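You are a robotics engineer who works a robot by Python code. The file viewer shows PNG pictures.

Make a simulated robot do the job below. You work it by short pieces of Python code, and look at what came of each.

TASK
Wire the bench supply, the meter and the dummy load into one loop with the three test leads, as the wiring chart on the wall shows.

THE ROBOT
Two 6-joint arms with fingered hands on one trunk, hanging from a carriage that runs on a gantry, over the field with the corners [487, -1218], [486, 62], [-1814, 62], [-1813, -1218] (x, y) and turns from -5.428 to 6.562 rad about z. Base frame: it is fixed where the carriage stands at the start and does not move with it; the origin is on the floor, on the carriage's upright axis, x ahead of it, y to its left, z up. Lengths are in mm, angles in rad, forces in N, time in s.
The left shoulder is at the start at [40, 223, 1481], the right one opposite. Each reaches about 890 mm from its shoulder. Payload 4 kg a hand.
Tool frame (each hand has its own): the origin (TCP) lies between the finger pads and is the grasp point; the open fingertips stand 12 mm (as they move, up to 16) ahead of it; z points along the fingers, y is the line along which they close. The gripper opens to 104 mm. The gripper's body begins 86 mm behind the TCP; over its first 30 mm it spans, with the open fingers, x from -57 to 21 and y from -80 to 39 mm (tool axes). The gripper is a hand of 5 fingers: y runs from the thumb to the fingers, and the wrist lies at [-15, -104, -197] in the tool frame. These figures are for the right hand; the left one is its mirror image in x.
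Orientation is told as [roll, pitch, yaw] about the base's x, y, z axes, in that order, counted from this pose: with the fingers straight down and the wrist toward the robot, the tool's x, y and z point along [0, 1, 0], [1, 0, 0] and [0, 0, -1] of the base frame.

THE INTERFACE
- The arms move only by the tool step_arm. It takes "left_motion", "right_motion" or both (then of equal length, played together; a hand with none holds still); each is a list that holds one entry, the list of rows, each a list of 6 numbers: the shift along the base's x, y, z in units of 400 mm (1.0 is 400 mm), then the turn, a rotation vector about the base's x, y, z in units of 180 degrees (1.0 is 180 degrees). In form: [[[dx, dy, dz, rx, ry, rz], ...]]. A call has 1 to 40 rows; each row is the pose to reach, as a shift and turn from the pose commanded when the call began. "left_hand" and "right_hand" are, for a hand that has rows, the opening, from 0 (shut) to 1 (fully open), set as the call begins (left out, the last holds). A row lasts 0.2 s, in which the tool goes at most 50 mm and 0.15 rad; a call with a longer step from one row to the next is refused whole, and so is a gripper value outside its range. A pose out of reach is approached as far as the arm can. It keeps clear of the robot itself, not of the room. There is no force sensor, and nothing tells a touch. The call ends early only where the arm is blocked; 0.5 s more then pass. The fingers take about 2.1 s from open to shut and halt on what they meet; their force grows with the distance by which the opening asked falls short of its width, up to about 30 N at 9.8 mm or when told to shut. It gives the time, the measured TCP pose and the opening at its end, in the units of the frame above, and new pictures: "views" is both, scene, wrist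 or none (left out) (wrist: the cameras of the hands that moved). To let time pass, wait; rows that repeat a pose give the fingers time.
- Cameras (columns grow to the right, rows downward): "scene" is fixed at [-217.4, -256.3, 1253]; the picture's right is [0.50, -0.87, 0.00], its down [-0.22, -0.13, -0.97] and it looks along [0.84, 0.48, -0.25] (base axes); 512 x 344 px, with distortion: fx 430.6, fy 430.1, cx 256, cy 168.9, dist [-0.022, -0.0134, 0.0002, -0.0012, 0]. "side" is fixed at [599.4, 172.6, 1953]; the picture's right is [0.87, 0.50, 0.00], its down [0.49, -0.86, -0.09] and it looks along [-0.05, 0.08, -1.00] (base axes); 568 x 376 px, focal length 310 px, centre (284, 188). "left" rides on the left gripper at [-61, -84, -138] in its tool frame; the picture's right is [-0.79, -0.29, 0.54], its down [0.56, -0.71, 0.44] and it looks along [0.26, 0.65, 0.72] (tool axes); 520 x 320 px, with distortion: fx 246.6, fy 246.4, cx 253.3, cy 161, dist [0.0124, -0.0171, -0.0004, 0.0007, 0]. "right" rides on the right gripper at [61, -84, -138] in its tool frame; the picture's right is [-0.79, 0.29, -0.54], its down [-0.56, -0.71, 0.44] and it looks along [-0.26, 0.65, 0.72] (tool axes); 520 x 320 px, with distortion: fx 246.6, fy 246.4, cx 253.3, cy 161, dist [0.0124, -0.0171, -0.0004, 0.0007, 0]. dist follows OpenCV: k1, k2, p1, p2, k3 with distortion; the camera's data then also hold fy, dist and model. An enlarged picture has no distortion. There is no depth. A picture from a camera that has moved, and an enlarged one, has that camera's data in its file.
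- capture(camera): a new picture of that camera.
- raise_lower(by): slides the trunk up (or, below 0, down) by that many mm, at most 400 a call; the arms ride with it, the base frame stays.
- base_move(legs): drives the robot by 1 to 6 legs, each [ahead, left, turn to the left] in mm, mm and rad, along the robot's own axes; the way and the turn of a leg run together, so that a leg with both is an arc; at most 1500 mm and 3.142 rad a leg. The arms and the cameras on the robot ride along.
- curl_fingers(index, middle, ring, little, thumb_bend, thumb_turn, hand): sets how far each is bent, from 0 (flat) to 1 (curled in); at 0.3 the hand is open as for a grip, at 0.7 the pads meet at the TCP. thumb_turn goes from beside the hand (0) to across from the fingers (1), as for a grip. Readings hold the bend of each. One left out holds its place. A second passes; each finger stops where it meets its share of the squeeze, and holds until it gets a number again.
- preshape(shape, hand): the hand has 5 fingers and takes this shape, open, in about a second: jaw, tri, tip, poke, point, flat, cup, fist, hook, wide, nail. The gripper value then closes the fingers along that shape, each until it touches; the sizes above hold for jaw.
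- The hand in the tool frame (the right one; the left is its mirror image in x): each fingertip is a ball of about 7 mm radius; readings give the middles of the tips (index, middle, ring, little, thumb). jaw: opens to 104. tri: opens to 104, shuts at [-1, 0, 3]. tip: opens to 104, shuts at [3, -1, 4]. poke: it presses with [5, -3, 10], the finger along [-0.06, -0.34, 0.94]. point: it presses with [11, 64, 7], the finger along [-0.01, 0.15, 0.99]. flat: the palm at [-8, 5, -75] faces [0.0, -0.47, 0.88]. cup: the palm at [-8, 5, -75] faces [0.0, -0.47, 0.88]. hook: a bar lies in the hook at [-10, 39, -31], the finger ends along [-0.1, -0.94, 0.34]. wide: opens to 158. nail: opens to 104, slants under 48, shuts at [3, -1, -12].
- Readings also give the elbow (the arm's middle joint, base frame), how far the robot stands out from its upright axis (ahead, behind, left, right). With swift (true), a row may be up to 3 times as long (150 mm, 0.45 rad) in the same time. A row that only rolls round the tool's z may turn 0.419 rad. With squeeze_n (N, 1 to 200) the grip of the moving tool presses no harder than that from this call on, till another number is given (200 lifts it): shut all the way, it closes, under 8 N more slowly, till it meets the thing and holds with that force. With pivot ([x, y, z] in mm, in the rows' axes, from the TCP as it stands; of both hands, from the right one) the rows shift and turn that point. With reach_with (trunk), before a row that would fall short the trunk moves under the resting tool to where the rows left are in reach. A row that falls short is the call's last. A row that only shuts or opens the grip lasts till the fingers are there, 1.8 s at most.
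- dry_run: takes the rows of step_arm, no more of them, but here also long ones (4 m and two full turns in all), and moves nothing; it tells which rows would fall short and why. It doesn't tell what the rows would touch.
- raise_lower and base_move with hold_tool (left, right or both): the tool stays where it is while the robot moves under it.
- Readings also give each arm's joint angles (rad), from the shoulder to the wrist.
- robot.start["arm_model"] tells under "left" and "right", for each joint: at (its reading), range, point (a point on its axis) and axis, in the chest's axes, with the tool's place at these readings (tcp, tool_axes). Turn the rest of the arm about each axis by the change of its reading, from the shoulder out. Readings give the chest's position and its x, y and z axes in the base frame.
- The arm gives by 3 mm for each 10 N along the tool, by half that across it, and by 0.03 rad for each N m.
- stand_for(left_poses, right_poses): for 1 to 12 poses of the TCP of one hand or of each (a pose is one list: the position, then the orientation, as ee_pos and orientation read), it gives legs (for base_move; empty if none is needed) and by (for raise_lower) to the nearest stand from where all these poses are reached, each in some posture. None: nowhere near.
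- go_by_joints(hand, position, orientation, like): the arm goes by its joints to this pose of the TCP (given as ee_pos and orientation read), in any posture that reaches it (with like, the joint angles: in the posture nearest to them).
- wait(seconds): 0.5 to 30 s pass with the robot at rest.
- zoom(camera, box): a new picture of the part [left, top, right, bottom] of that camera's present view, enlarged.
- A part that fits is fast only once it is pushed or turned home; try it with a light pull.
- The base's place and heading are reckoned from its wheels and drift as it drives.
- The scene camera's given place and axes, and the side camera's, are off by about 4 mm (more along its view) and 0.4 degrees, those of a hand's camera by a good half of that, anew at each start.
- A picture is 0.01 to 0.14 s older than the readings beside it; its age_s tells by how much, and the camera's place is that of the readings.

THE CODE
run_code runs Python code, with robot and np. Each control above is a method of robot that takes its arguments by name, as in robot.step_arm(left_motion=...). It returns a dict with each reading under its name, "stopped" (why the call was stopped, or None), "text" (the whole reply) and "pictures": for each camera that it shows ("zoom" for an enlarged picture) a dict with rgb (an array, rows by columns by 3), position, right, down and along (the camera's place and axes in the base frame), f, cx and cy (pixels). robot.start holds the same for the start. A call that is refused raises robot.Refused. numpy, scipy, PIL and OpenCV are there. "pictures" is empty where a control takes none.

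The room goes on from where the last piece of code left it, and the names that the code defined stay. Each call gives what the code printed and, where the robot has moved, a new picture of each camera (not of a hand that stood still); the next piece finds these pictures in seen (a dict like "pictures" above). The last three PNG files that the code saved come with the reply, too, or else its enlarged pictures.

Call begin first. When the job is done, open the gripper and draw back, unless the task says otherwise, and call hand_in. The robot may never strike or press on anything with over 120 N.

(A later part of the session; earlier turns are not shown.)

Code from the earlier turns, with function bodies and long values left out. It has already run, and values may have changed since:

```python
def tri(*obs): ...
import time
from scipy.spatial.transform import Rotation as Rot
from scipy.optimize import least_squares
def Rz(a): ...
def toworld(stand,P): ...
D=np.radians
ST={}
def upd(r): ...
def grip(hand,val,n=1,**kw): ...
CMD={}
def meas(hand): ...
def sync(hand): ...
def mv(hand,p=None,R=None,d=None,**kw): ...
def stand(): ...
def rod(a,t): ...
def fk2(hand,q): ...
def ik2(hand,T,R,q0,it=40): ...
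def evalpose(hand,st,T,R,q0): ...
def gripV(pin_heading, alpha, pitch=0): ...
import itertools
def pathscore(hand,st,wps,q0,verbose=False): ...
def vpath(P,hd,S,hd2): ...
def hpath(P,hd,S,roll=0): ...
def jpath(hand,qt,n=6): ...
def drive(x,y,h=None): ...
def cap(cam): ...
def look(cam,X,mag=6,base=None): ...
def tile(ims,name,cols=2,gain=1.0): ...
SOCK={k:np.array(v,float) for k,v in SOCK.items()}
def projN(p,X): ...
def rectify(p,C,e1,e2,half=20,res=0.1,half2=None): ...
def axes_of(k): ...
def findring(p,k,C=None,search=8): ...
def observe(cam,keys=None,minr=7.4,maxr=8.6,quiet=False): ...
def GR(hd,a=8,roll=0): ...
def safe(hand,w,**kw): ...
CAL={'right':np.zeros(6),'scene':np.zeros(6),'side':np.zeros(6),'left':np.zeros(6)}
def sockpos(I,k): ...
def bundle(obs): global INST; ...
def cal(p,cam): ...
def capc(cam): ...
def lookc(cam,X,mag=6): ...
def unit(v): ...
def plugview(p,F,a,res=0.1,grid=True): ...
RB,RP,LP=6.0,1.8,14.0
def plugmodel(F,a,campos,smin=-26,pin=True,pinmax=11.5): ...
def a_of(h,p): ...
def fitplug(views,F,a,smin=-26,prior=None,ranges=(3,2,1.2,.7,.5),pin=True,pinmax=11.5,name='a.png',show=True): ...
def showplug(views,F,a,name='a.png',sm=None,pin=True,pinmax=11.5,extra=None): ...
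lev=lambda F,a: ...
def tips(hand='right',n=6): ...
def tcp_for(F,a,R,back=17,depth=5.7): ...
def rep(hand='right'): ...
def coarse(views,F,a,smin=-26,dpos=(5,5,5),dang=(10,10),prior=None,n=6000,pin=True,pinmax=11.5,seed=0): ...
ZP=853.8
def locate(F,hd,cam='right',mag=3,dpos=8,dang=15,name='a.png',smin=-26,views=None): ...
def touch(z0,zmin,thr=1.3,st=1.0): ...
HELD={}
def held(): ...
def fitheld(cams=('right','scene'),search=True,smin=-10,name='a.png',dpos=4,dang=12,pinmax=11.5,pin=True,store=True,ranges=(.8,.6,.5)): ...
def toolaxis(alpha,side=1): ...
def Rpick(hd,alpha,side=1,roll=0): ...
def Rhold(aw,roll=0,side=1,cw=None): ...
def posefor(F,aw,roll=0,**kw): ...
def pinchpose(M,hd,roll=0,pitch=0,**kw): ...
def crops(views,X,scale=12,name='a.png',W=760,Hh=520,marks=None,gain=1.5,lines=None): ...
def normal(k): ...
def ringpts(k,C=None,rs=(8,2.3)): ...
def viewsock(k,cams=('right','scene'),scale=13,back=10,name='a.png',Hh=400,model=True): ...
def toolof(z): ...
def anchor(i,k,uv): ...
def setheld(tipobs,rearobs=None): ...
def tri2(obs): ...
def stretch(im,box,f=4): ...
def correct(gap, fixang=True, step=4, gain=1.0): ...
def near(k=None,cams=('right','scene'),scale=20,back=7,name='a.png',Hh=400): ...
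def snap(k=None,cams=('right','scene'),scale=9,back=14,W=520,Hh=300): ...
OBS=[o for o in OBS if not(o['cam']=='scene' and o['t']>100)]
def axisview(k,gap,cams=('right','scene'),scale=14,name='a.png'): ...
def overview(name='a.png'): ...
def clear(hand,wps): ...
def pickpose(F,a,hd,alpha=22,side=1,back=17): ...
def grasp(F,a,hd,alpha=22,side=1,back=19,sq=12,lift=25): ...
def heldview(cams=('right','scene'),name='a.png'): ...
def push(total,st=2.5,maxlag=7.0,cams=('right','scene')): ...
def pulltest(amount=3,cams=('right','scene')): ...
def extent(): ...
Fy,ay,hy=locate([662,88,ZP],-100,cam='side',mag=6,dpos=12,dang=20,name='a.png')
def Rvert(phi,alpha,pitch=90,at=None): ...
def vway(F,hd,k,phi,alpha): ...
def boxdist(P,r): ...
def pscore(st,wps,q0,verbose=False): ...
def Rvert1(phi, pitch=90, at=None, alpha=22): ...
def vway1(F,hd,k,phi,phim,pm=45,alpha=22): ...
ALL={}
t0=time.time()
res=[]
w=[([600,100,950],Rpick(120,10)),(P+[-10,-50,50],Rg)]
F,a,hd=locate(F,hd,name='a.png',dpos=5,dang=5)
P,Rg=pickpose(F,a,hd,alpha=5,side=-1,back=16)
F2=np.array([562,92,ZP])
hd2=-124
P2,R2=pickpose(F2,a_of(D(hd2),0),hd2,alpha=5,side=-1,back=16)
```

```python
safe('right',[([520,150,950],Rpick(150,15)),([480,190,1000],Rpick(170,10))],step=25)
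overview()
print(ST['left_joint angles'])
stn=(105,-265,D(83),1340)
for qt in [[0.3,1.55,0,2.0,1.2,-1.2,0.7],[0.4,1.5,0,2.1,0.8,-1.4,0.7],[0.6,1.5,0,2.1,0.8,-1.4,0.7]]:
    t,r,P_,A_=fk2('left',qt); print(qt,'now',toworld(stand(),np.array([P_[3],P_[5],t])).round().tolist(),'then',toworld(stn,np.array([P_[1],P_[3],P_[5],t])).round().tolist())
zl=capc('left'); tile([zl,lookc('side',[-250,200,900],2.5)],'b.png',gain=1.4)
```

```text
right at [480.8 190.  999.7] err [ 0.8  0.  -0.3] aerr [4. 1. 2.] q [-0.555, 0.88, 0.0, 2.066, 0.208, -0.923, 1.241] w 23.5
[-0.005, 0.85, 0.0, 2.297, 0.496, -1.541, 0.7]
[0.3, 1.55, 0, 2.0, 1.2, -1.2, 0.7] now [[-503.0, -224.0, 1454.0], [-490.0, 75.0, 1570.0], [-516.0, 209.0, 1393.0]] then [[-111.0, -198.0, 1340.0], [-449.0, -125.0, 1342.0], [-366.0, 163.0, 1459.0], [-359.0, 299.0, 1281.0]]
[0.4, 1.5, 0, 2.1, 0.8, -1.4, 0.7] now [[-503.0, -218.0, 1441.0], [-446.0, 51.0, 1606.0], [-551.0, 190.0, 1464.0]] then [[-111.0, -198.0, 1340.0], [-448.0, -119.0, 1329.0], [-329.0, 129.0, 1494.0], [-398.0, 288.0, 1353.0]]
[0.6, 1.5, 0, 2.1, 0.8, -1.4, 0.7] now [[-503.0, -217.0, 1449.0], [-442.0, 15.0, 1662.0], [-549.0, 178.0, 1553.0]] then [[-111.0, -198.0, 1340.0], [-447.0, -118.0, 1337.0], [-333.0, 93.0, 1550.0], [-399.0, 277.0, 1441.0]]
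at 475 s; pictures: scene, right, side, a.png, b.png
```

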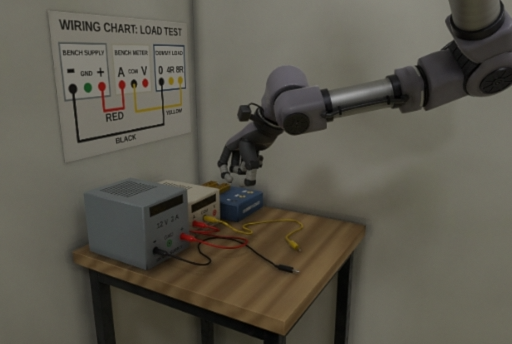

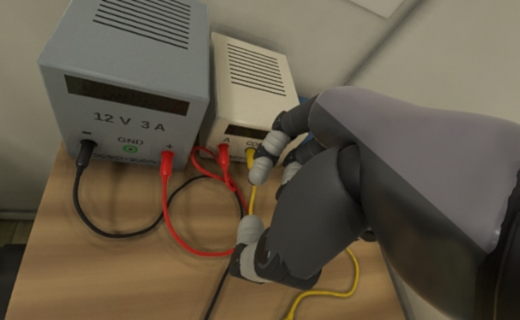

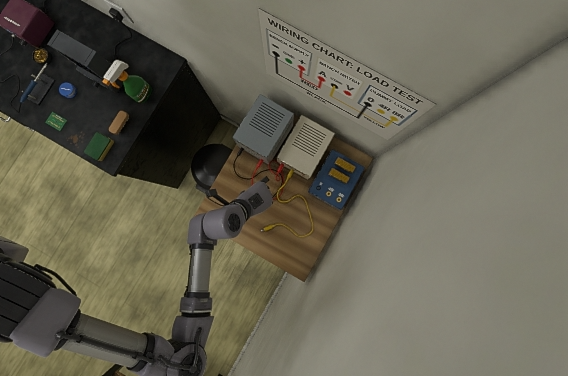

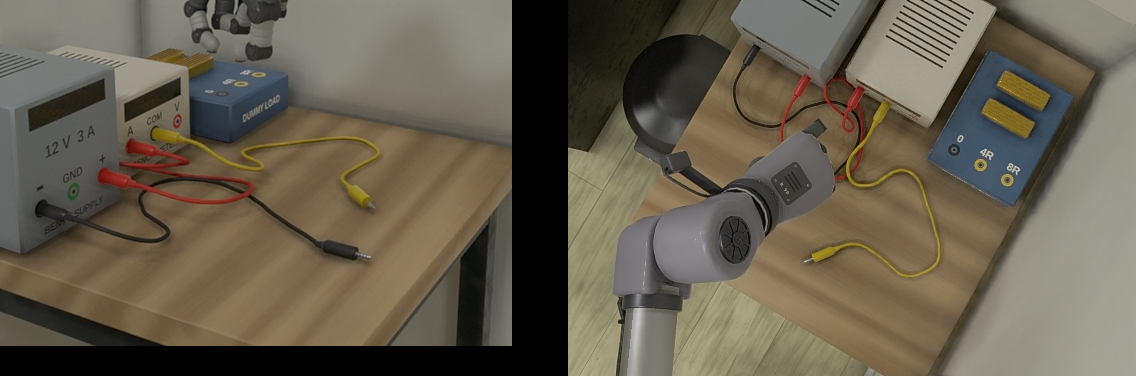

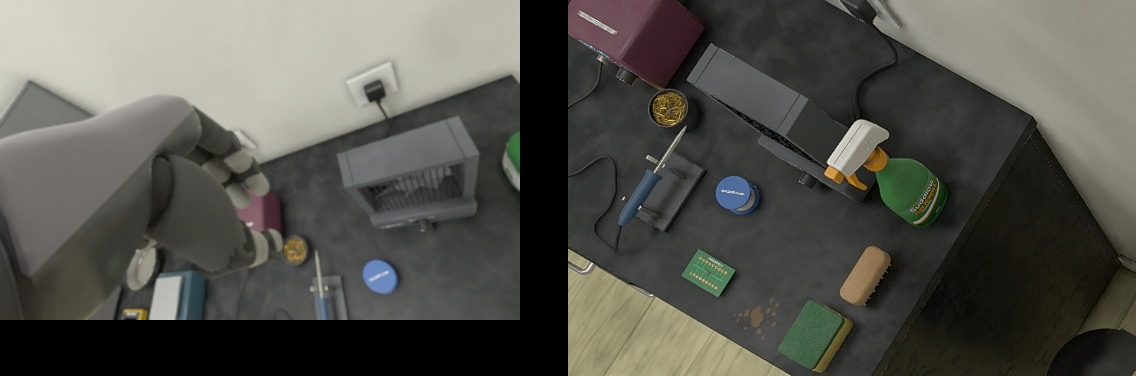

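```python
qt=[-0.1,1.5,0,2.25,1.3,-1.2,0.7]
t,r,P_,A_=fk2('left',qt); print('now',toworld(stand(),np.array([P_[3],P_[5],t])).round().tolist(),'then',toworld(stn,np.array([P_[1],P_[3],P_[5],t])).round().tolist())
w=jpath('left',qt); print([p.round() for p,R in w])
safe('left',w,step=30)
st=stand(); dv=Rz(st[2]).T@np.array([stn[0]-st[0],stn[1]-st[1],0])
r=upd(robot.base_move(legs=[[float(dv[0]),float(dv[1]),0],[0,0,float(stn[2]-st[2])]],hold_tool='right')); sync('left'); sync('right'); print(stand(),CMD['right'][0],ST['right_joint angles'])
```

```text
now [[-502.0, -228.0, 1425.0], [-415.0, 83.0, 1420.0], [-384.0, 130.0, 1204.0]] then [[-111.0, -198.0, 1340.0], [-449.0, -129.0, 1313.0], [-291.0, 152.0, 1308.0], [-250.0, 191.0, 1092.0]]
[array([-395.,  167., 1178.]), array([-395.,  162., 1180.]), array([-394.,  155., 1184.]), array([-391.,  147., 1189.]), array([-388.,  138., 1196.]), array([-384.,  130., 1204.])]
left at [-384.3  129.9 1201.9] err [-0.41  0.28 -1.88] aerr [2. 2. 2.] q [-0.045, 1.403, 0.0, 2.246, 1.265, -1.299, 0.674] w 25.5
(104.6, -264.5, np.float64(1.4484879679417653), 1450.2) [480.3 190.2 999.9] [0.051, 0.152, 0.0, 1.866, 0.059, -1.283, 0.442]
at 481 s; pictures: scene, left, side
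```

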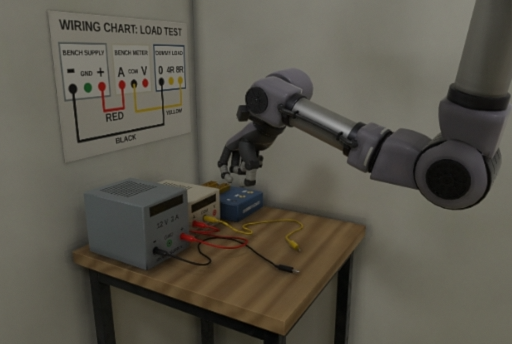

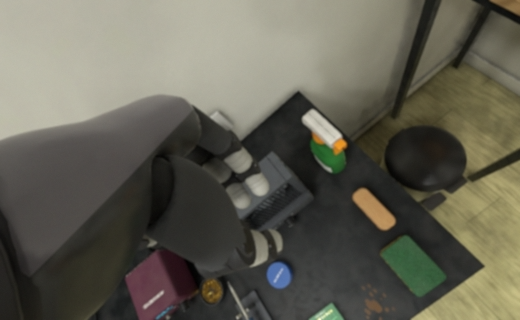

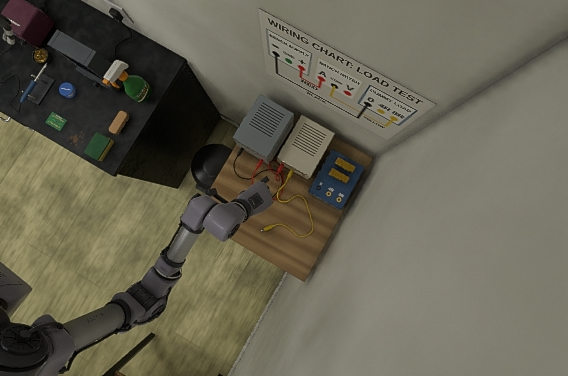

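```python
L_=capc('left'); S=capc('side')
print('spray top',tri((L_,322,128),(S,116,69)))
print('blue tin',tri((L_,279,273),(S,67,90)))
print('left hand',CMD['left'][0])
```

```text
spray top (array([-134.3,  307.7,  954.7]), [4.6, 4.6])
blue tin (array([-395.8,  171.3,  768.2]), [2.5, 2.5])
left hand [-250.4  190.3 1201.1]
at 481 s; pictures: none, as the robot has not moved
```

```python
safe('right',[([520,170,970],Rpick(150,20))],step=25)
r=upd(robot.raise_lower(by=-110,hold_tool='right')); sync('left'); sync('right'); print(stand(),CMD['right'][0],ST['right_joint angles'])
EPOCH=1
for p,R in [([560,170,960],Rpick(150,20)),([620,200,960],Rpick(160,20)),([640,220,950],Rpick(135,20)),([520,170,950],Rpick(175,20)),([600,160,940],Rpick(190,30))]:
    try:
        clear('right',[(p,R)]); safe('right',[(p,R)],step=25,quiet=True); upd(robot.wait(seconds=.5)); observe('right',['G','V','0','4','8'])
    except RuntimeError: pass
def drift(ep):
    ob=[o for o in OBS if o['ep']==ep and o['cam']=='right']; c=CAL['right']; C0=np.array([600,300,0.])
    def res(x):
        out=[]
        for o in ob:
            Rc=o['Rc']@Rot.from_rotvec(c[3:]).as_matrix(); pos=o['pos']+o['Rc']@c[:3]
            X=Rz(x[3])@(SOCK[o['k']]-C0)+C0+x[:3]; dv=Rc.T@(X-pos); out+=list(dv-o['d']*np.linalg.norm(dv))
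        return np.r_[out,x[2]/1.,x[3]/.01]
    s=least_squares(res,np.zeros(4),x_scale=[1,1,1,.002]); print('drift',s.x[:3],np.degrees(s.x[3]),'rms',np.sqrt(np.mean(s.fun**2))); return s.x,C0
dx,C0=drift(1); tile([capc('right')],'a.png',cols=1)
```

```text
right at [520.2 169.5 970.5] err [ 0.2 -0.5  0.5] aerr [-0.  1.  4.] q [-0.058, 0.278, 0.0, 1.824, 0.089, -1.136, 0.894] w 23.5
(104.2, -266.0, np.float64(1.4487979170329874), 1343.0) [520.4 170.6 970.8] [0.016, 0.38, 0.0, 2.086, 0.176, -1.461, 0.955]
wall 181 margin 0.5 q [-0.01  0.53  0.    2.01  0.29 -1.35  1.01] wrist [ 550.   50. 1148.] hous [ 477.   49. 1129.] elbow [ 506. -248. 1046.] cam [ 499.  128. 1116.]
right [('V', [583.7, 322.6, 889.5]), ('0', [653.7, 313.3, 897.3]), ('4', [693.7, 313.4, 897.3]), ('8', [733.9, 313.5, 897.3])]
wall 105 margin 0.6 q [ 0.1   0.69  0.    1.79  0.59 -1.2   0.78] wrist [ 631.   80. 1148.] hous [ 556.   81. 1139.] elbow [ 555. -224. 1082.] cam [ 568.  148. 1116.]
right [('V', [583.8, 322.6, 889.8]), ('0', [652.3, 313.2, 897.3])]
wall 111 margin 0.7 q [ 0.2   0.5   0.    1.68  0.18 -1.31  1.11] wrist [ 599.  107. 1138.] hous [ 529.  118. 1115.] elbow [ 506. -185. 1053.] cam [ 571.  195. 1106.]
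right [('V', [584.7, 322.6, 890.7]), ('0', [653.4, 312.9, 897.3]), ('4', [693.5, 313.1, 897.3]), ('8', [733.6, 313.1, 897.3])]
wall 138 margin 0.51 q [-0.01  0.57  0.    2.01  0.59 -1.27  0.61] wrist [ 562.   57. 1138.] hous [ 487.   48. 1137.] elbow [ 519. -249. 1054.] cam [ 483.  106. 1106.]
right [('G', [395.5, 300.4, 889.6])]
wall 36 margin 0.65 q [ 0.08  0.87  0.    1.63  1.31 -1.13  0.14] wrist [ 701.   67. 1117.] hous [ 633.   68. 1148.] elbow [ 598. -238. 1125.] cam [ 608.   94. 1099.]
right [('G', [395.8, 300.4, 888.4]), ('V', [583.4, 322.6, 888.2])]
drift [-0.02  0.41 -0.12] 0.001901121885149669 rms 0.17852178340369348
at 493 s; pictures: scene, right, left, side, a.png
```

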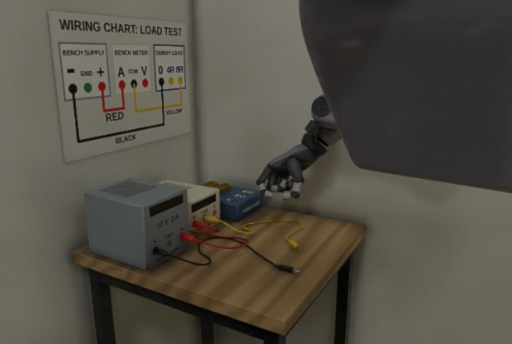

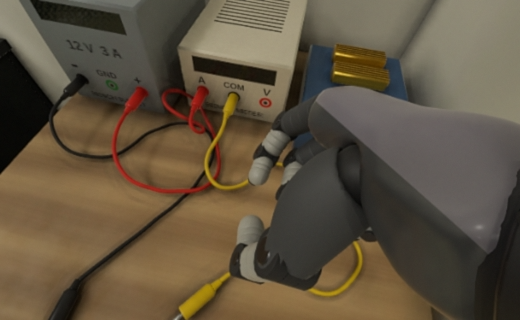

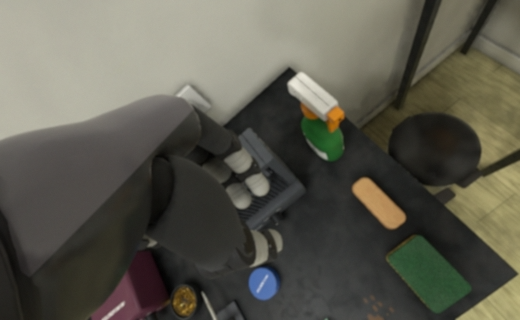

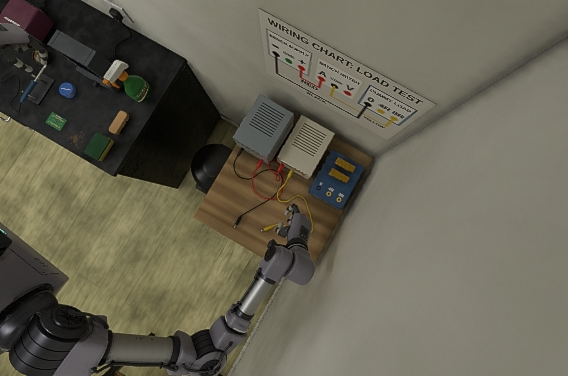

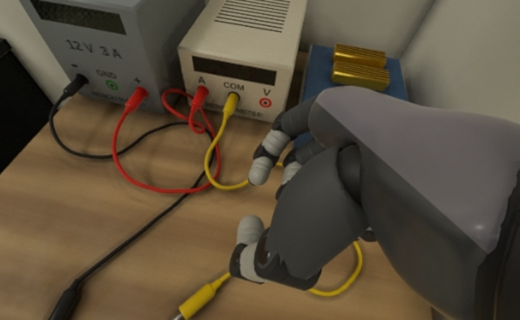

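```python
F,a,hd=locate([562,92,ZP],-124,name='a.png',dpos=8,dang=12,smin=-26)
print(pscore(stand(),vway1(F,hd,'8',48,55),ST['right_joint angles'],True)[:2])
P,Rg=pickpose(F,a,hd,back=19)
w=[(P+[0,0,50],Rg),(P+[0,0,18],Rg)]
clear('right',w+[(P,Rg)]); safe('right',w,step=15)
F,a,hd=locate(F,hd,smin=-14,name='b.png',dpos=6,dang=8)
```

```text
F [561.29  92.08 853.8 ] head -128.2 pitch 0.0 tip [552.64  81.07 853.8 ] inl 0.82
[571. 107. 844.] [ 0.19  0.67  0.    1.37  1.3  -1.47 -0.76] 0.54 clear 44 wr [ 693.   85. 1030.] hous [ 634.   98. 1075.] elb [ 551. -200. 1083.] cam [ 608.   45. 1001.]
[571. 107. 904.] [ 0.15  0.78  0.    1.55  1.4  -1.49 -0.61] 0.51 clear 44 wr [ 693.   85. 1090.] hous [ 632.   87. 1134.] elb [ 579. -216. 1106.] cam [ 608.   45. 1061.]
[591. 141. 919.] [ 0.12  0.81  0.    1.65  1.32 -1.31 -0.69] 0.69 clear 54 wr [ 683.   80. 1114.] hous [ 617.   79. 1149.] elb [ 586. -227. 1112.] cam [ 605.   48. 1064.]
[611. 174. 934.] [ 0.08  0.83  0.    1.71  1.22 -1.12 -0.78] 0.8 clear 63 wr [ 674.   75. 1124.] hous [ 604.   71. 1151.] elb [ 588. -236. 1113.] cam [ 606.   53. 1057.]
[630. 208. 950.] [ 0.06  0.81  0.    1.73  1.11 -0.92 -0.89] 0.78 clear 70 wr [ 667.   71. 1123.] hous [ 596.   68. 1143.] elb [ 583. -240. 1108.] cam [ 611.   64. 1042.]
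[667. 246. 950.] [ 0.09  0.73  0.    1.63  0.99 -0.7  -1.06] 0.88 clear 65 wr [ 672.   75. 1095.] hous [ 599.   78. 1114.] elb [ 566. -228. 1091.] cam [ 629.   87. 1007.]
[703. 284. 951.] [ 0.17  0.65  0.    1.46  1.03 -0.46 -1.36] 0.85 clear 56 wr [ 681.   87. 1056.] hous [ 612.   98. 1084.] elb [ 548. -205. 1079.] cam [653. 119. 967.]
[740. 321. 951.] [ 0.31  0.64  0.    1.19  1.69 -0.29 -2.22] 0.69 clear 41 wr [ 696.  110. 1009.] hous [ 663.  121. 1076.] elb [ 548. -165. 1089.] cam [684. 160. 925.]
[740. 321. 915.] [ 0.38  0.63  0.    0.98  2.07 -0.36 -2.65] 0.35 clear 27 wr [696. 110. 973.] hous [ 694.  120. 1047.] elb [ 546. -148. 1095.] cam [684. 160. 889.]
(np.float64(0.18975220867032003), np.float64(27.174074875746896))
wall 33 margin 0.51 q [ 0.19  0.67  0.    1.37  1.3  -1.47 -0.76] wrist [ 693.   85. 1030.] hous [ 634.   98. 1075.] elbow [ 551. -200. 1083.] cam [ 608.   45. 1001.]
right at [571.4 107.1 861.3] err [ 0.2  -0.06 -0.46] aerr [-4. -2. -9.] q [0.169, 0.698, 0.0, 1.433, 1.323, -1.477, -0.705] w 23.5
F [560.43  93.48 853.8 ] head -128.9 pitch 0.0 tip [551.65  82.58 853.8 ] inl 0.9
at 496 s; pictures: scene, right, side, a.png, b.png
```

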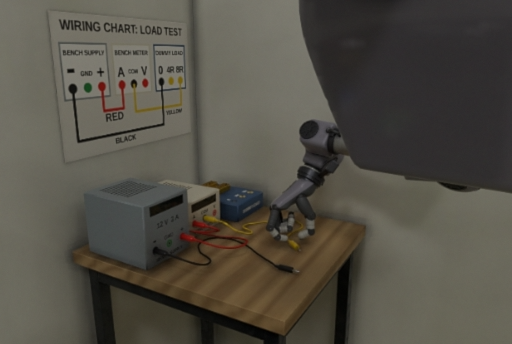

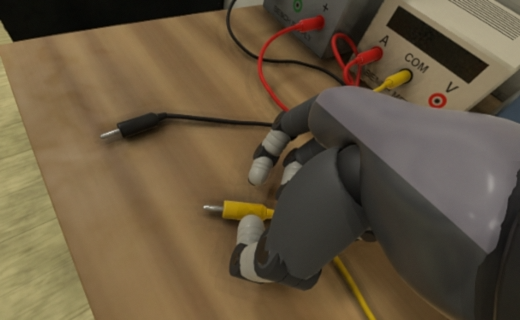

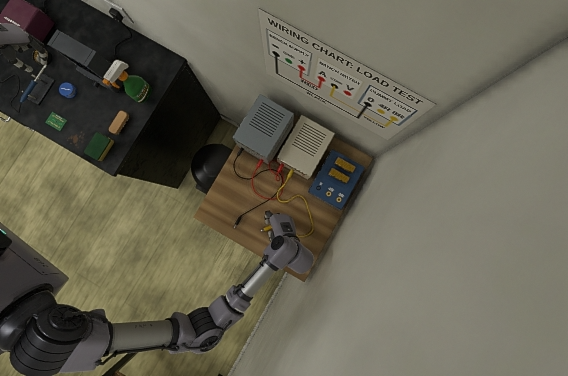

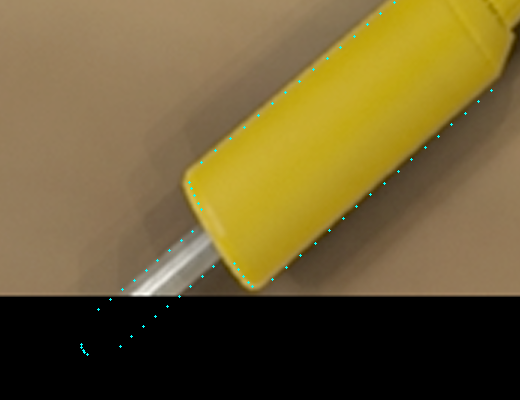

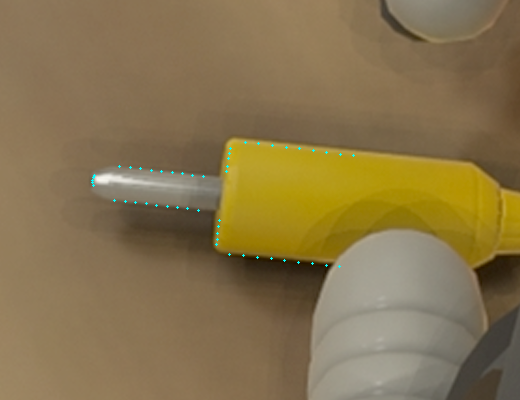

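```python
grasp(F,a,hd,back=19,sq=14)
K='8'
def vpose(M,phi,pitch=90):
    R=Rvert1(phi,pitch,HELD['a']); return (np.array(M,float)-R@(HELD['F']-19*HELD['a']),R)
w=[vpose([575,112,915],51,0),vpose([625,190,955],53,45)]
clear('right',w); safe('right',w,step=15,astep=.07); rep()
tile([lookc('scene',[640,200,910],2.8),lookc('side',[640,200,890],3)],'b.png',gain=1.3)
heldview()
```

```text
cmd [570.53 108.45 846.76] err [-0.83 -0.85  0.44] a [-6. -1. -7.] w 23.5 I [  7.   17.6 -12.3] M [-10.5  -3.7 -46.4] T [  0.8 -20.1 -12.9]
cmd [570.53 108.45 845.76] err [ 0.67 -0.95 -0.06] a [-5. -1. -7.] w 23.5 I [  7.   17.6 -12.3] M [-10.5  -3.7 -46.4] T [  0.8 -20.1 -12.9]
cmd [570.53 108.45 844.76] err [ 0.67 -0.85  0.64] a [-3. -1. -5.] w 24.7 I [  7.   17.6 -12.3] M [-10.5  -3.7 -46.4] T [  0.8 -20.1 -12.9]
cmd [570.53 108.45 843.76] err [-1.23  1.95  1.24] a [ 0.  4. -4.] w 23.4 I [  7.2  17.3 -12.3] M [-10.5  -3.7 -46.4] T [  0.9 -19.3 -13.3]
cmd [570.53 108.45 842.76] err [-1.23  2.05  2.14] a [ 0.  4. -4.] w 23.3 I [  7.2  17.3 -12.3] M [-10.5  -3.7 -46.4] T [  0.9 -19.3 -13.3]
cmd [570.53 108.45 842.76] err [-0.13  1.35  0.94] a [-0. -2. -3.] w 9.0 I [  6.8   7.3 -13.2] M [ -9.7  -2.8 -56.2] T [  1.4 -14.4 -14.5]
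cmd [570.53 108.45 842.76] err [ 1.27 -0.25  0.84] a [-2. -1. -6.] w 7.4 I [  7.1   7.2 -12.9] M [-10.1  -2.6 -58.1] T [  1.3 -13.4 -13.8]
cmd [570.53 108.45 867.76] err [-0.83 -0.65 -0.86] a [-4.  1. -5.] w 6.4 I [  6.6   8.7 -11.8] M [ -9.8  -2.7 -59.3] T [  0.4 -12.5 -13.5]
wall 43 margin 0.51 q [-0.    0.83  0.    1.78  1.07 -0.87 -0.81] wrist [ 660.   58. 1120.] hous [ 587.   53. 1136.] elbow [ 587. -256. 1112.] cam [ 603.   53. 1040.]
right at [627.7 196.  945.6] err [-0.09 -0.24 -1.3 ] aerr [ 2.  3. -3.] q [-0.01, 0.836, 0.0, 1.782, 1.07, -0.864, -0.812] w 7.5
cmd [627.79 196.24 946.9 ] err [-0.09 -0.24 -1.3 ] a [ 2.  3. -3.] w 7.5 I [  6.6   8.7 -11.8] M [ -9.8  -2.7 -59.3] T [  0.8 -13.3 -14.2]
at 511 s; pictures: scene, right, side, b.png, a.png
```

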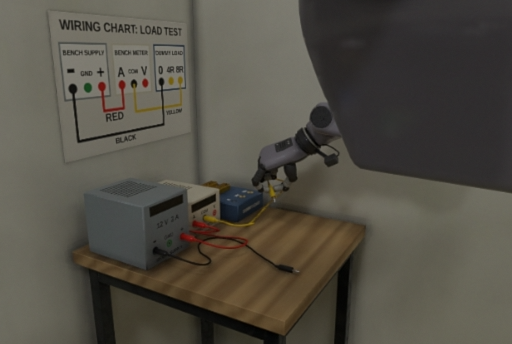

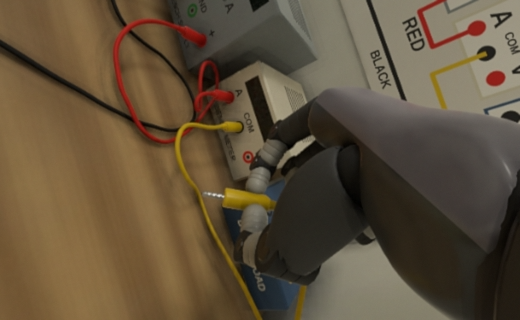

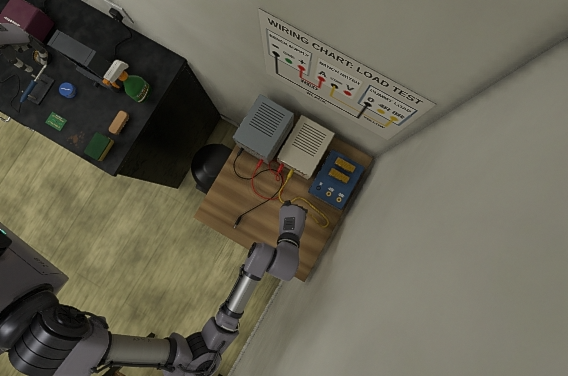

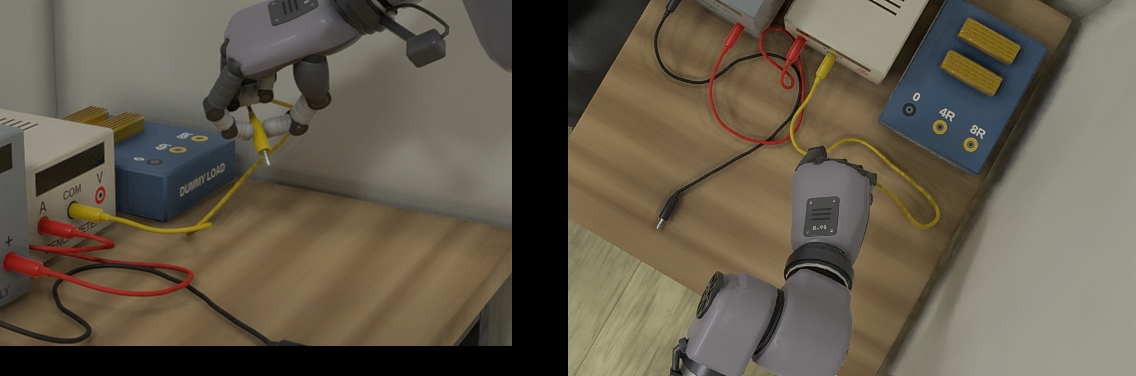

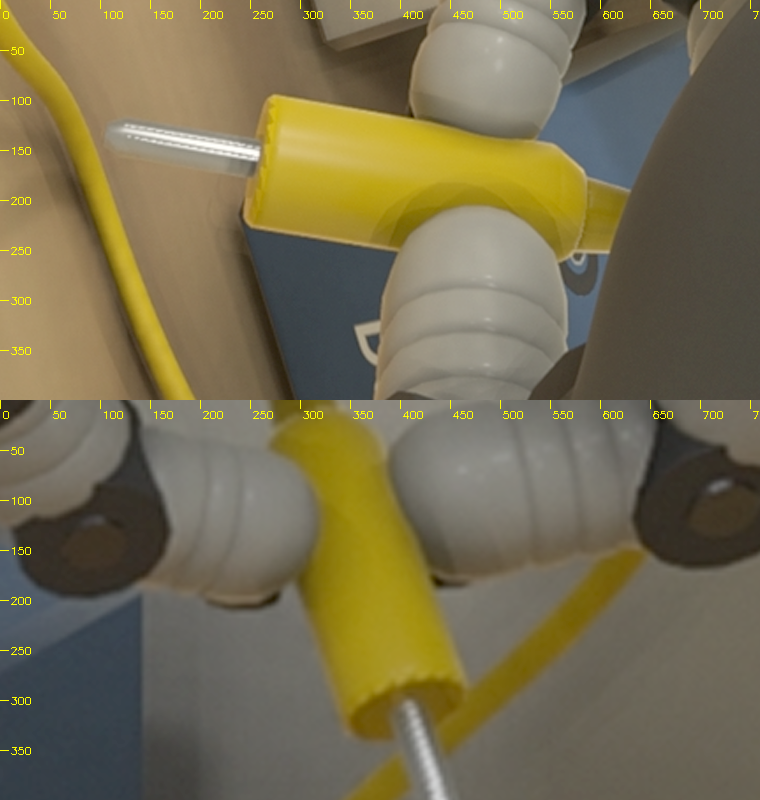

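```python
w=[vpose([680,250,965],52,72),vpose([715,295,962],52,90)]
clear('right',w); safe('right',w,step=12,astep=.05); upd(robot.wait(seconds=1)); rep()
tile([lookc('scene',[680,250,930],3.2),lookc('side',[680,250,890],3.5)],'b.png',gain=1.3)
def heldview(cams=('right','scene'),name='a.png',scale=9,Hh=480):
    F,a=held(); v=[lookc(c,F-9*a,4 if c=='right' else 6) for c in cams]
    crops(v,F-9*a,scale=scale,Hh=Hh,name=name)
heldview(('right','scene','side'))
```

```text
wall 46 margin 0.77 q [ 0.21  0.69  0.    1.33  1.7  -0.3  -2.16] wrist [ 691.   90. 1019.] hous [ 654.   99. 1083.] elbow [ 557. -195. 1089.] cam [676. 139. 935.]
right at [719.9 303.1 958.5] err [-0.32 -1.06 -2.49] aerr [ 1.  8. -2.] q [0.209, 0.689, 0.0, 1.326, 1.705, -0.298, -2.155] w 6.6
cmd [720.22 304.16 960.99] err [-0.32 -0.66 -2.19] a [-2.  9. -0.] w 6.6 I [  6.6   8.7 -11.8] M [ -9.8  -2.7 -59.3] T [  0.6 -13.1 -13.2]
at 516 s; pictures: scene, right, side, b.png, a.png
```

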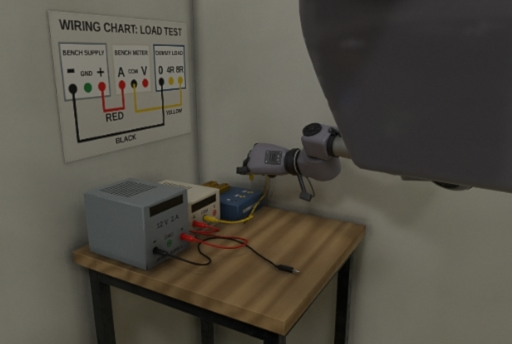

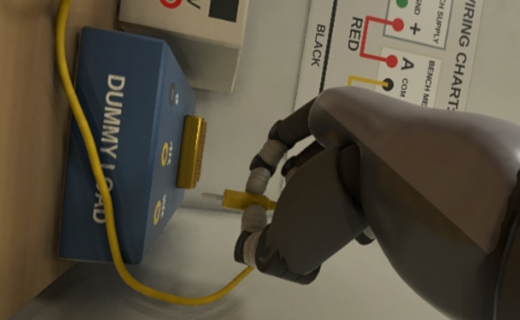

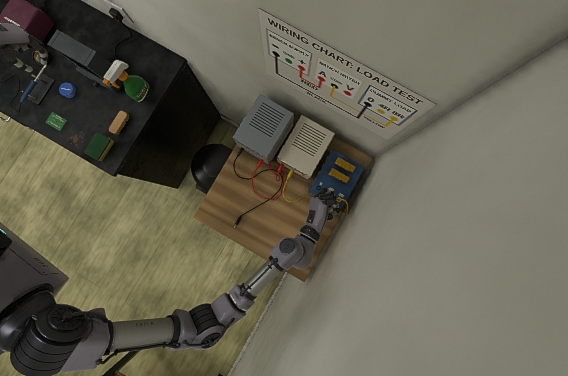

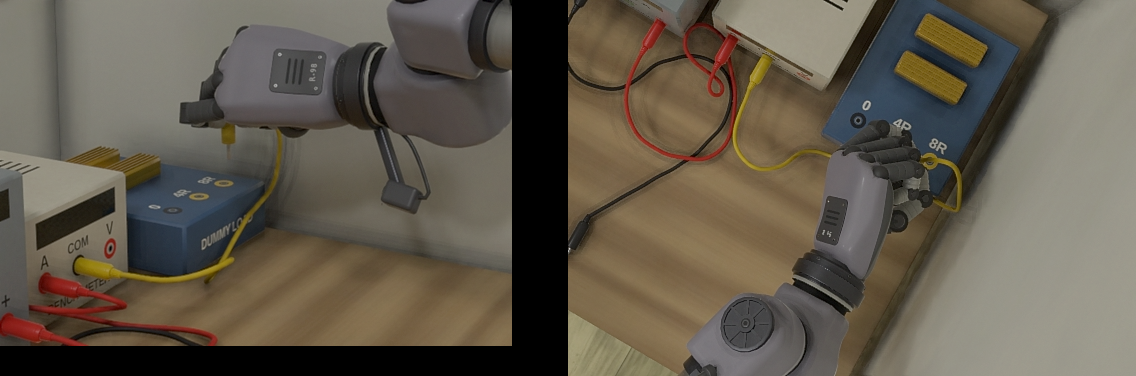

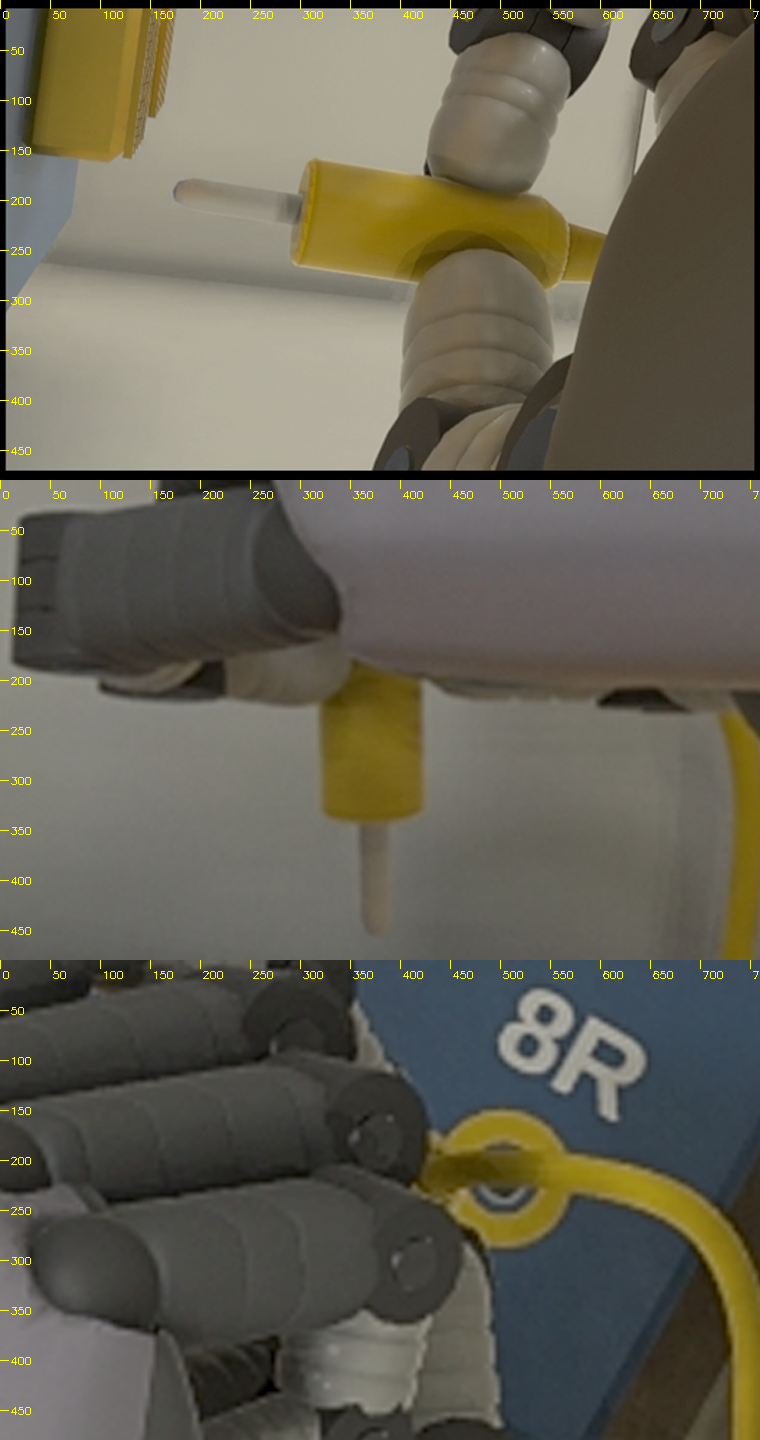

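```python
F,a=setheld([(173,190),(375,456)],[(566,255),(369,81)])
n=normal(K); PHI=52
def vtip(T,phi):
    R=Rvert1(phi,90,HELD['a']); return (np.array(T,float)-R@(HELD['F']+LP*HELD['a']),R)
w=[vtip(SOCK[K]+[0,0,22],PHI),vtip(SOCK[K]+[0,0,8],PHI)]
clear('right',w+[vtip(SOCK[K]+[0,0,-20],PHI)]); safe('right',w,step=5,astep=.03); upd(robot.wait(seconds=1)); rep()
near(scale=13,back=12,Hh=520)
```

```text
rear [713.47 293.78 970.4 ] [0.54, 2.15] len 43.9
tip [711.37 293.03 926.6 ] [0.19, 0.77] head -160.3 pitch -87.1 [21.64 -7.64 -4.86] [ 0.91 -0.25  0.34]
gap 29.3 lateral [-20.48 -17.2    0.  ]
wall 19 margin 0.14 q [ 0.42  0.64  0.    0.86  2.22 -0.5  -2.86] wrist [707. 106. 965.] hous [ 718.  114. 1038.] elbow [ 551. -138. 1103.] cam [695. 156. 881.]
right at [738.1 321.4 938.3] err [ 0.11  0.44 -0.94] aerr [1. 4. 1.] q [0.354, 0.665, 0.0, 1.051, 2.059, -0.412, -2.627] w 6.6
cmd [737.99 320.96 939.24] err [ 0.31  0.44 -1.04] a [1. 4. 1.] w 6.8 I [  6.6   8.7 -11.8] M [ -9.8  -2.7 -59.3] T [  1.7 -13.1 -13.6]
model centre [221.95 235.6 ]
model centre [380.86 408.67]
at 519 s; pictures: scene, right, side, a.png
```

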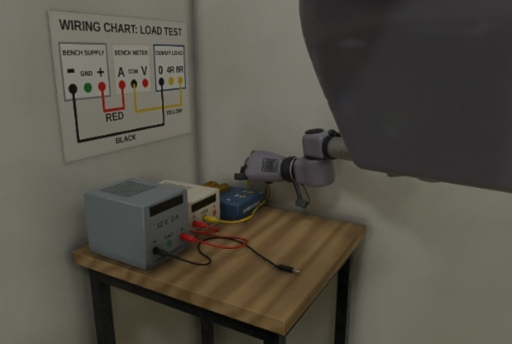

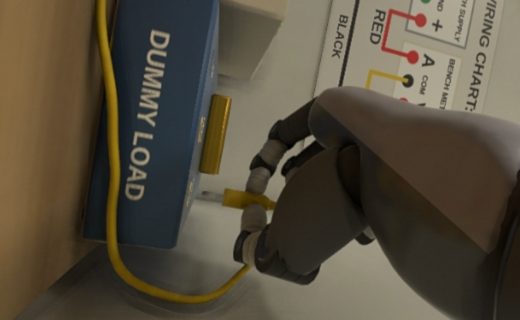

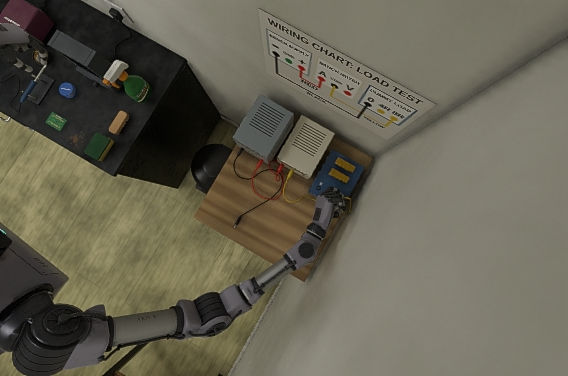

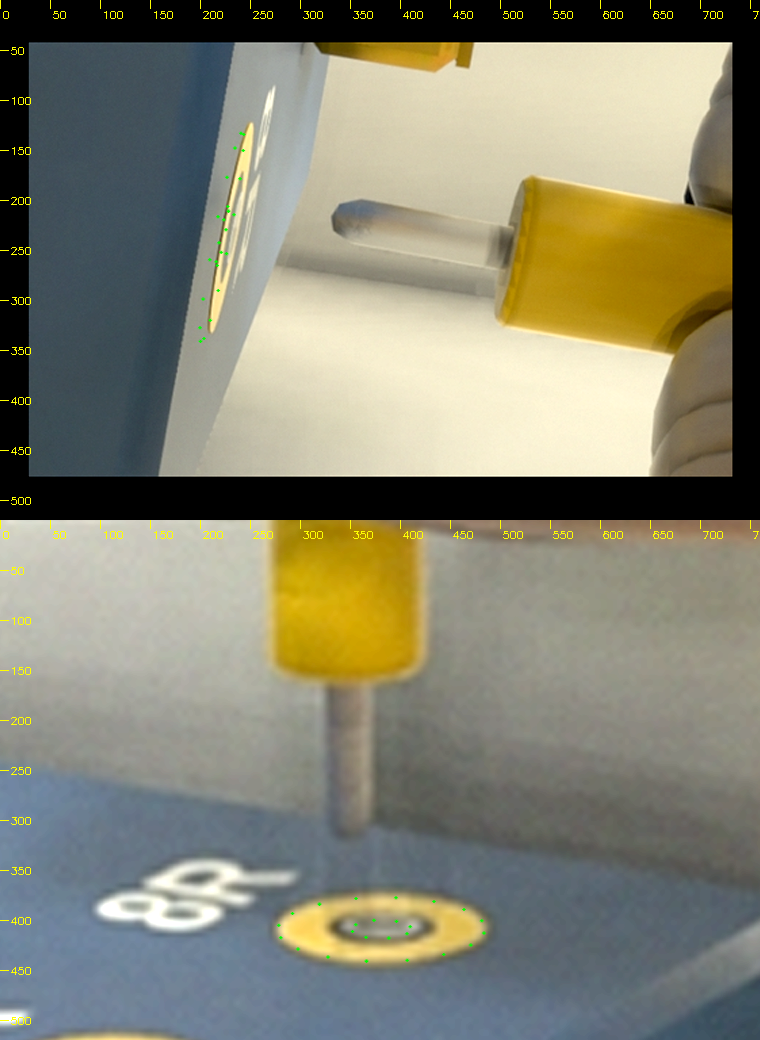

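```python
print(CMD['right'] if isinstance(CMD,dict) else CMD); print(K,PHI,HELD)
near(scale=13,back=12,Hh=520)
```

```text
(array([737.99, 320.96, 939.24]), array([[-0.41, -0.72,  0.57],
       [-0.1 ,  0.65,  0.75],
       [-0.91,  0.25, -0.34]]))
8 52 {'F': array([21.64, -7.64, -4.86]), 'a': array([ 0.91, -0.25,  0.34]), 'v': [{'position': array([ 613.55,   82.04, 1021.56]), 'right': array([0.61, 0.77, 0.2 ]), 'down': array([ 0.72, -0.43, -0.55]), 'along': array([-0.34,  0.47, -0.81]), 'f': 1110.3, 'cx': 367.4, 'cy': -25.5, 'age_s': 0.036, 'rgb': array([[[123,  98,  64],
        [126, 101,  67],
        [124, 100,  65],
        ...,
        [ 54,  44,  28],
        [ 54,  44,  28],
        [ 54,  42,  28]],

       [[125, 100,  66],
        [124,  99,  65],
        [125,  99,  65],
        ...,
        [ 55,  44,  29],
        [ 54,  43,  29],
        [ 55,  44,  30]],

       [[124, 100,  66],
        [124,  99,  65],
        [125,  99,  65],
        ...,
        [ 54,  43,  29],
        [ 53,  43,  30],
        [ 42,  32,  20]],

       ...,

       [[108,  83,  55],
        [108,  83,  54],
        [108,  83,  54],
        ...,
        [ 50,  48,  42],
        [ 50,  47,  41],
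        [ 50,  47,  42]],

       [[108,  82,  54],
        [107,  82,  53],
        [107,  82,  53],
        ...,
        [ 50,  48,  42],
        [ 51,  48,  43],
        [ 51,  48,  43]],

       [[108,  82,  55],
        [108,  82,  54],
        [109,  83,  54],
        ...,
        [ 50,  49,  43],
        [ 50,  48,  42],
        [ 50,  48,  43]]], shape=(321, 520, 3), dtype=uint8), 'cam': 'right'}, {'position': array([-216.07, -254.6 , 1253.75]), 'right': array([ 0.5 , -0.87, -0.  ]), 'down': array([-0.22, -0.13, -0.97]), 'along': array([ 0.84,  0.48, -0.26]), 'f': 2579.5, 'cx': 101.8, 'cy': -215.1, 'age_s': 0.043, 'rgb': array([[[ 43,  56,  72],
        [ 41,  54,  70],
        [ 41,  54,  70],
        ...,
        [ 83,  76,  61],
        [ 83,  76,  61],
        [ 85,  78,  62]],

       [[ 41,  54,  71],
        [ 41,  53,  70],
        [ 41,  53,  70],
        ...,
        [ 83,  76,  60],
        [ 84,  77,  61],
        [ 84,  76,  61]],

       [[ 41,  53,  70],
        [ 40,  51,  68],
        [ 37,  49,  66],
        ...,
        [ 83,  76,  60],
        [ 83,  76,  60],
        [ 84,  76,  60]],

       ...,

       [[101,  79,  50],
        [100,  78,  49],
        [ 99,  78,  49],
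        ...,
        [117,  95,  63],
        [118,  96,  64],
        [116,  95,  63]],

       [[101,  79,  50],
        [101,  79,  50],
        [100,  79,  50],
        ...,
        [116,  95,  63],
        [116,  95,  62],
        [117,  97,  64]],

       [[ 99,  77,  48],
        [100,  78,  49],
        [ 98,  77,  49],
        ...,
        [117,  96,  64],
        [117,  97,  64],
        [118,  98,  65]]], shape=(346, 512, 3), dtype=uint8), 'cam': 'scene'}], 'tip': array([711.37, 293.03, 926.6 ]), 'aw': array([-0.05, -0.02, -1.  ])}
model centre [221.95 235.6 ]
model centre [380.86 408.67]
at 519 s; pictures: a.png
```

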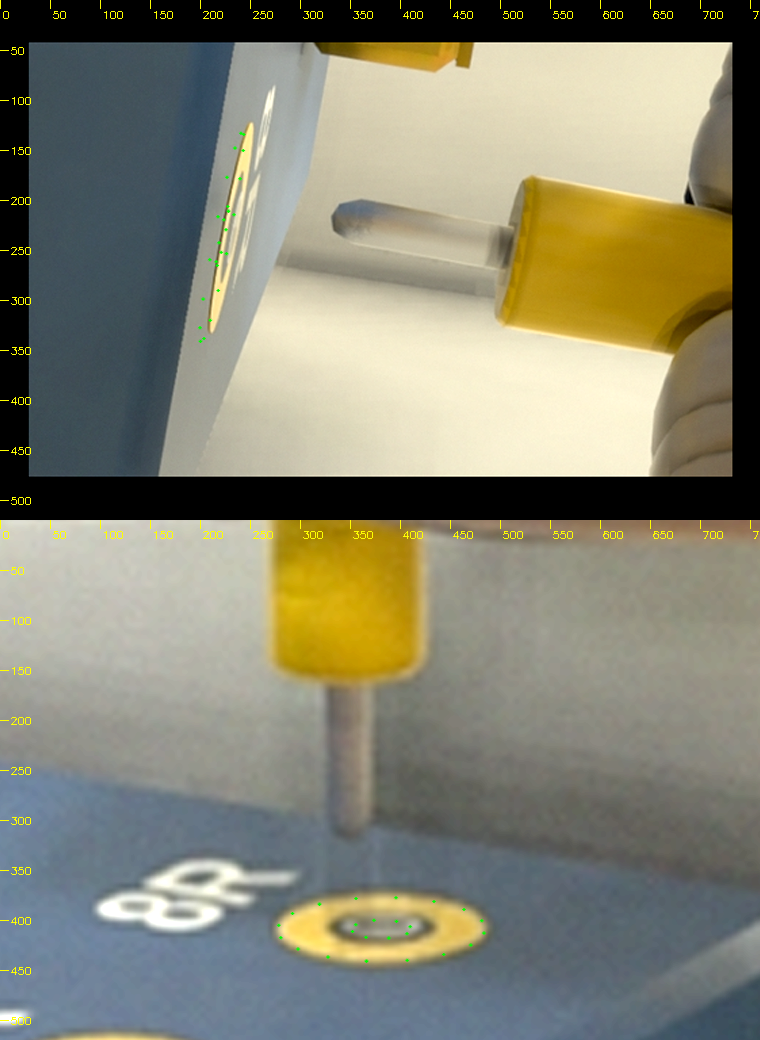

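```python
anchor(0,K,(231,227.5)); anchor(1,K,(382,408))
setheld([(331,218),(349,319)],[(903,318),(346,-222)])
correct(3)
near(scale=16,back=9,Hh=480)
```

```text
anchor 0 [ 9.05 -8.1 ]
anchor 1 [ 1.14 -0.67]
rear [730.66 310.98 949.95] [0.58, 2.34] len 45.5
tip [730.41 312.3  904.48] [0.01, 0.04] head 100.7 pitch -88.3 [21.83 -6.96 -3.07] [ 0.91 -0.23  0.35]
gap 7.18 lateral [-1.45  2.07  0.  ]
shift [ 1.45 -2.07 -4.18] turn [-1.65 -0.31  0.  ]
cmd [739.25 319.89 934.83] err [ 0.25 -0.19 -1.13] a [9. 5. 1.] w 6.8 I [  6.6   8.7 -11.8] M [ -9.8  -2.7 -59.3] T [  1.7 -13.1 -13.6]
model centre [235.4  215.98]
model centre [380.79 377.23]
at 521 s; pictures: scene, right, side, a.png
```

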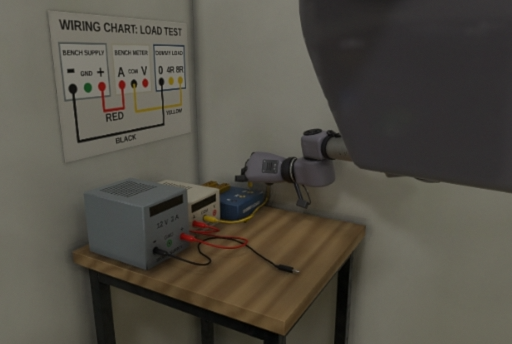

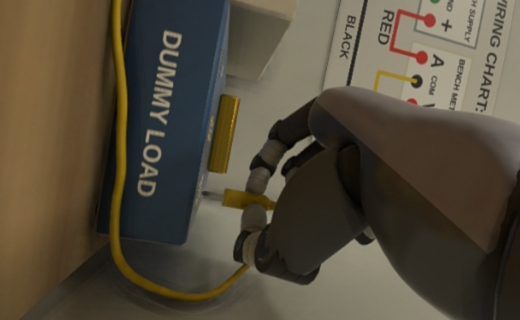

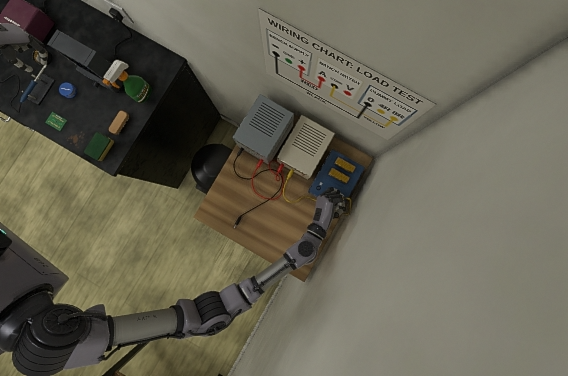

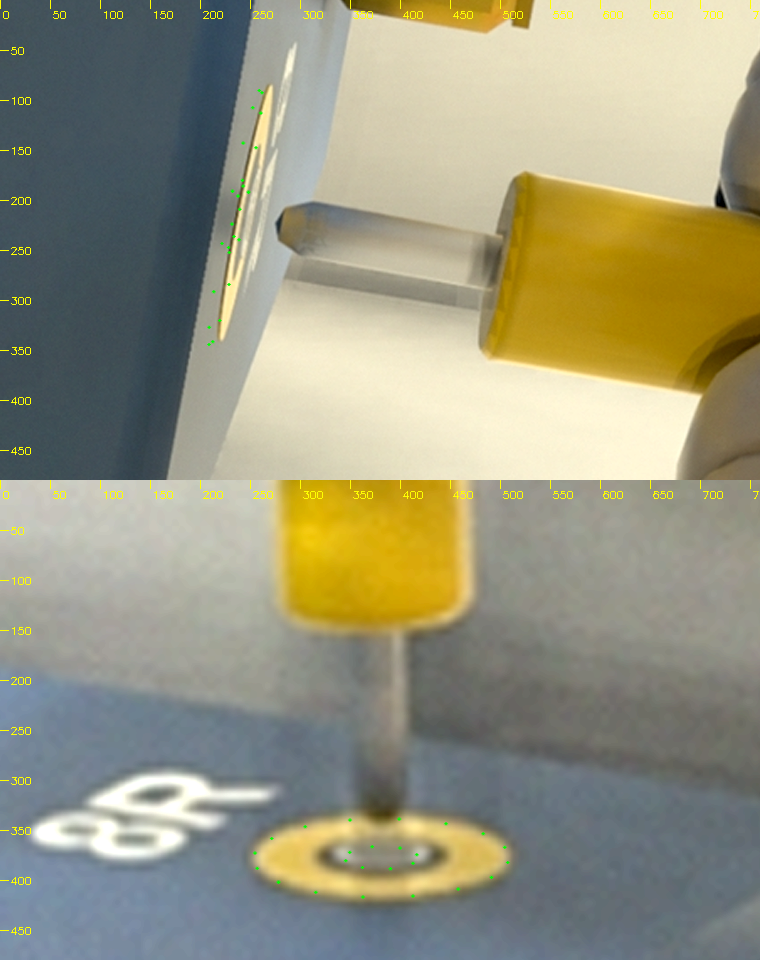

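```python
anchor(0,K,(245,213)); anchor(1,K,(382,377))
setheld([(276,225),(382,345)])
correct(1.5,fixang=False)
mv('right',d=normal(K)*4.5,quiet=True,step=1.0); upd(robot.wait(seconds=.6)); rep()
near(scale=16,back=8,Hh=440)
```

```text
anchor 0 [ 9.6  -2.98]
anchor 1 [ 1.21 -0.23]
tip [732.33 310.49 899.26] [0.02, 0.07] head 117.6 pitch -89.8 [22.04 -6.76 -3.63] [ 0.91 -0.23  0.35]
gap 1.96 lateral [0.47 0.26 0.  ]
shift [-0.47 -0.26 -0.46] turn [0. 0. 0.]
cmd [738.78 319.63 934.37] err [ 0.22 -0.53  1.03] a [9. 5. 1.] w 6.8 I [  6.6   8.7 -11.8] M [ -9.8  -2.7 -59.3] T [  1.7 -13.1 -13.6]
cmd [738.78 319.63 929.87] err [-0.28 -1.03 -1.37] a [9. 5. 1.] w 6.7 I [  6.6   8.7 -11.8] M [ -9.8  -2.7 -59.3] T [  0.9 -12.5 -13.7]
model centre [251.93 198.84]
model centre [380.7  341.98]
at 524 s; pictures: scene, right, side, a.png
```

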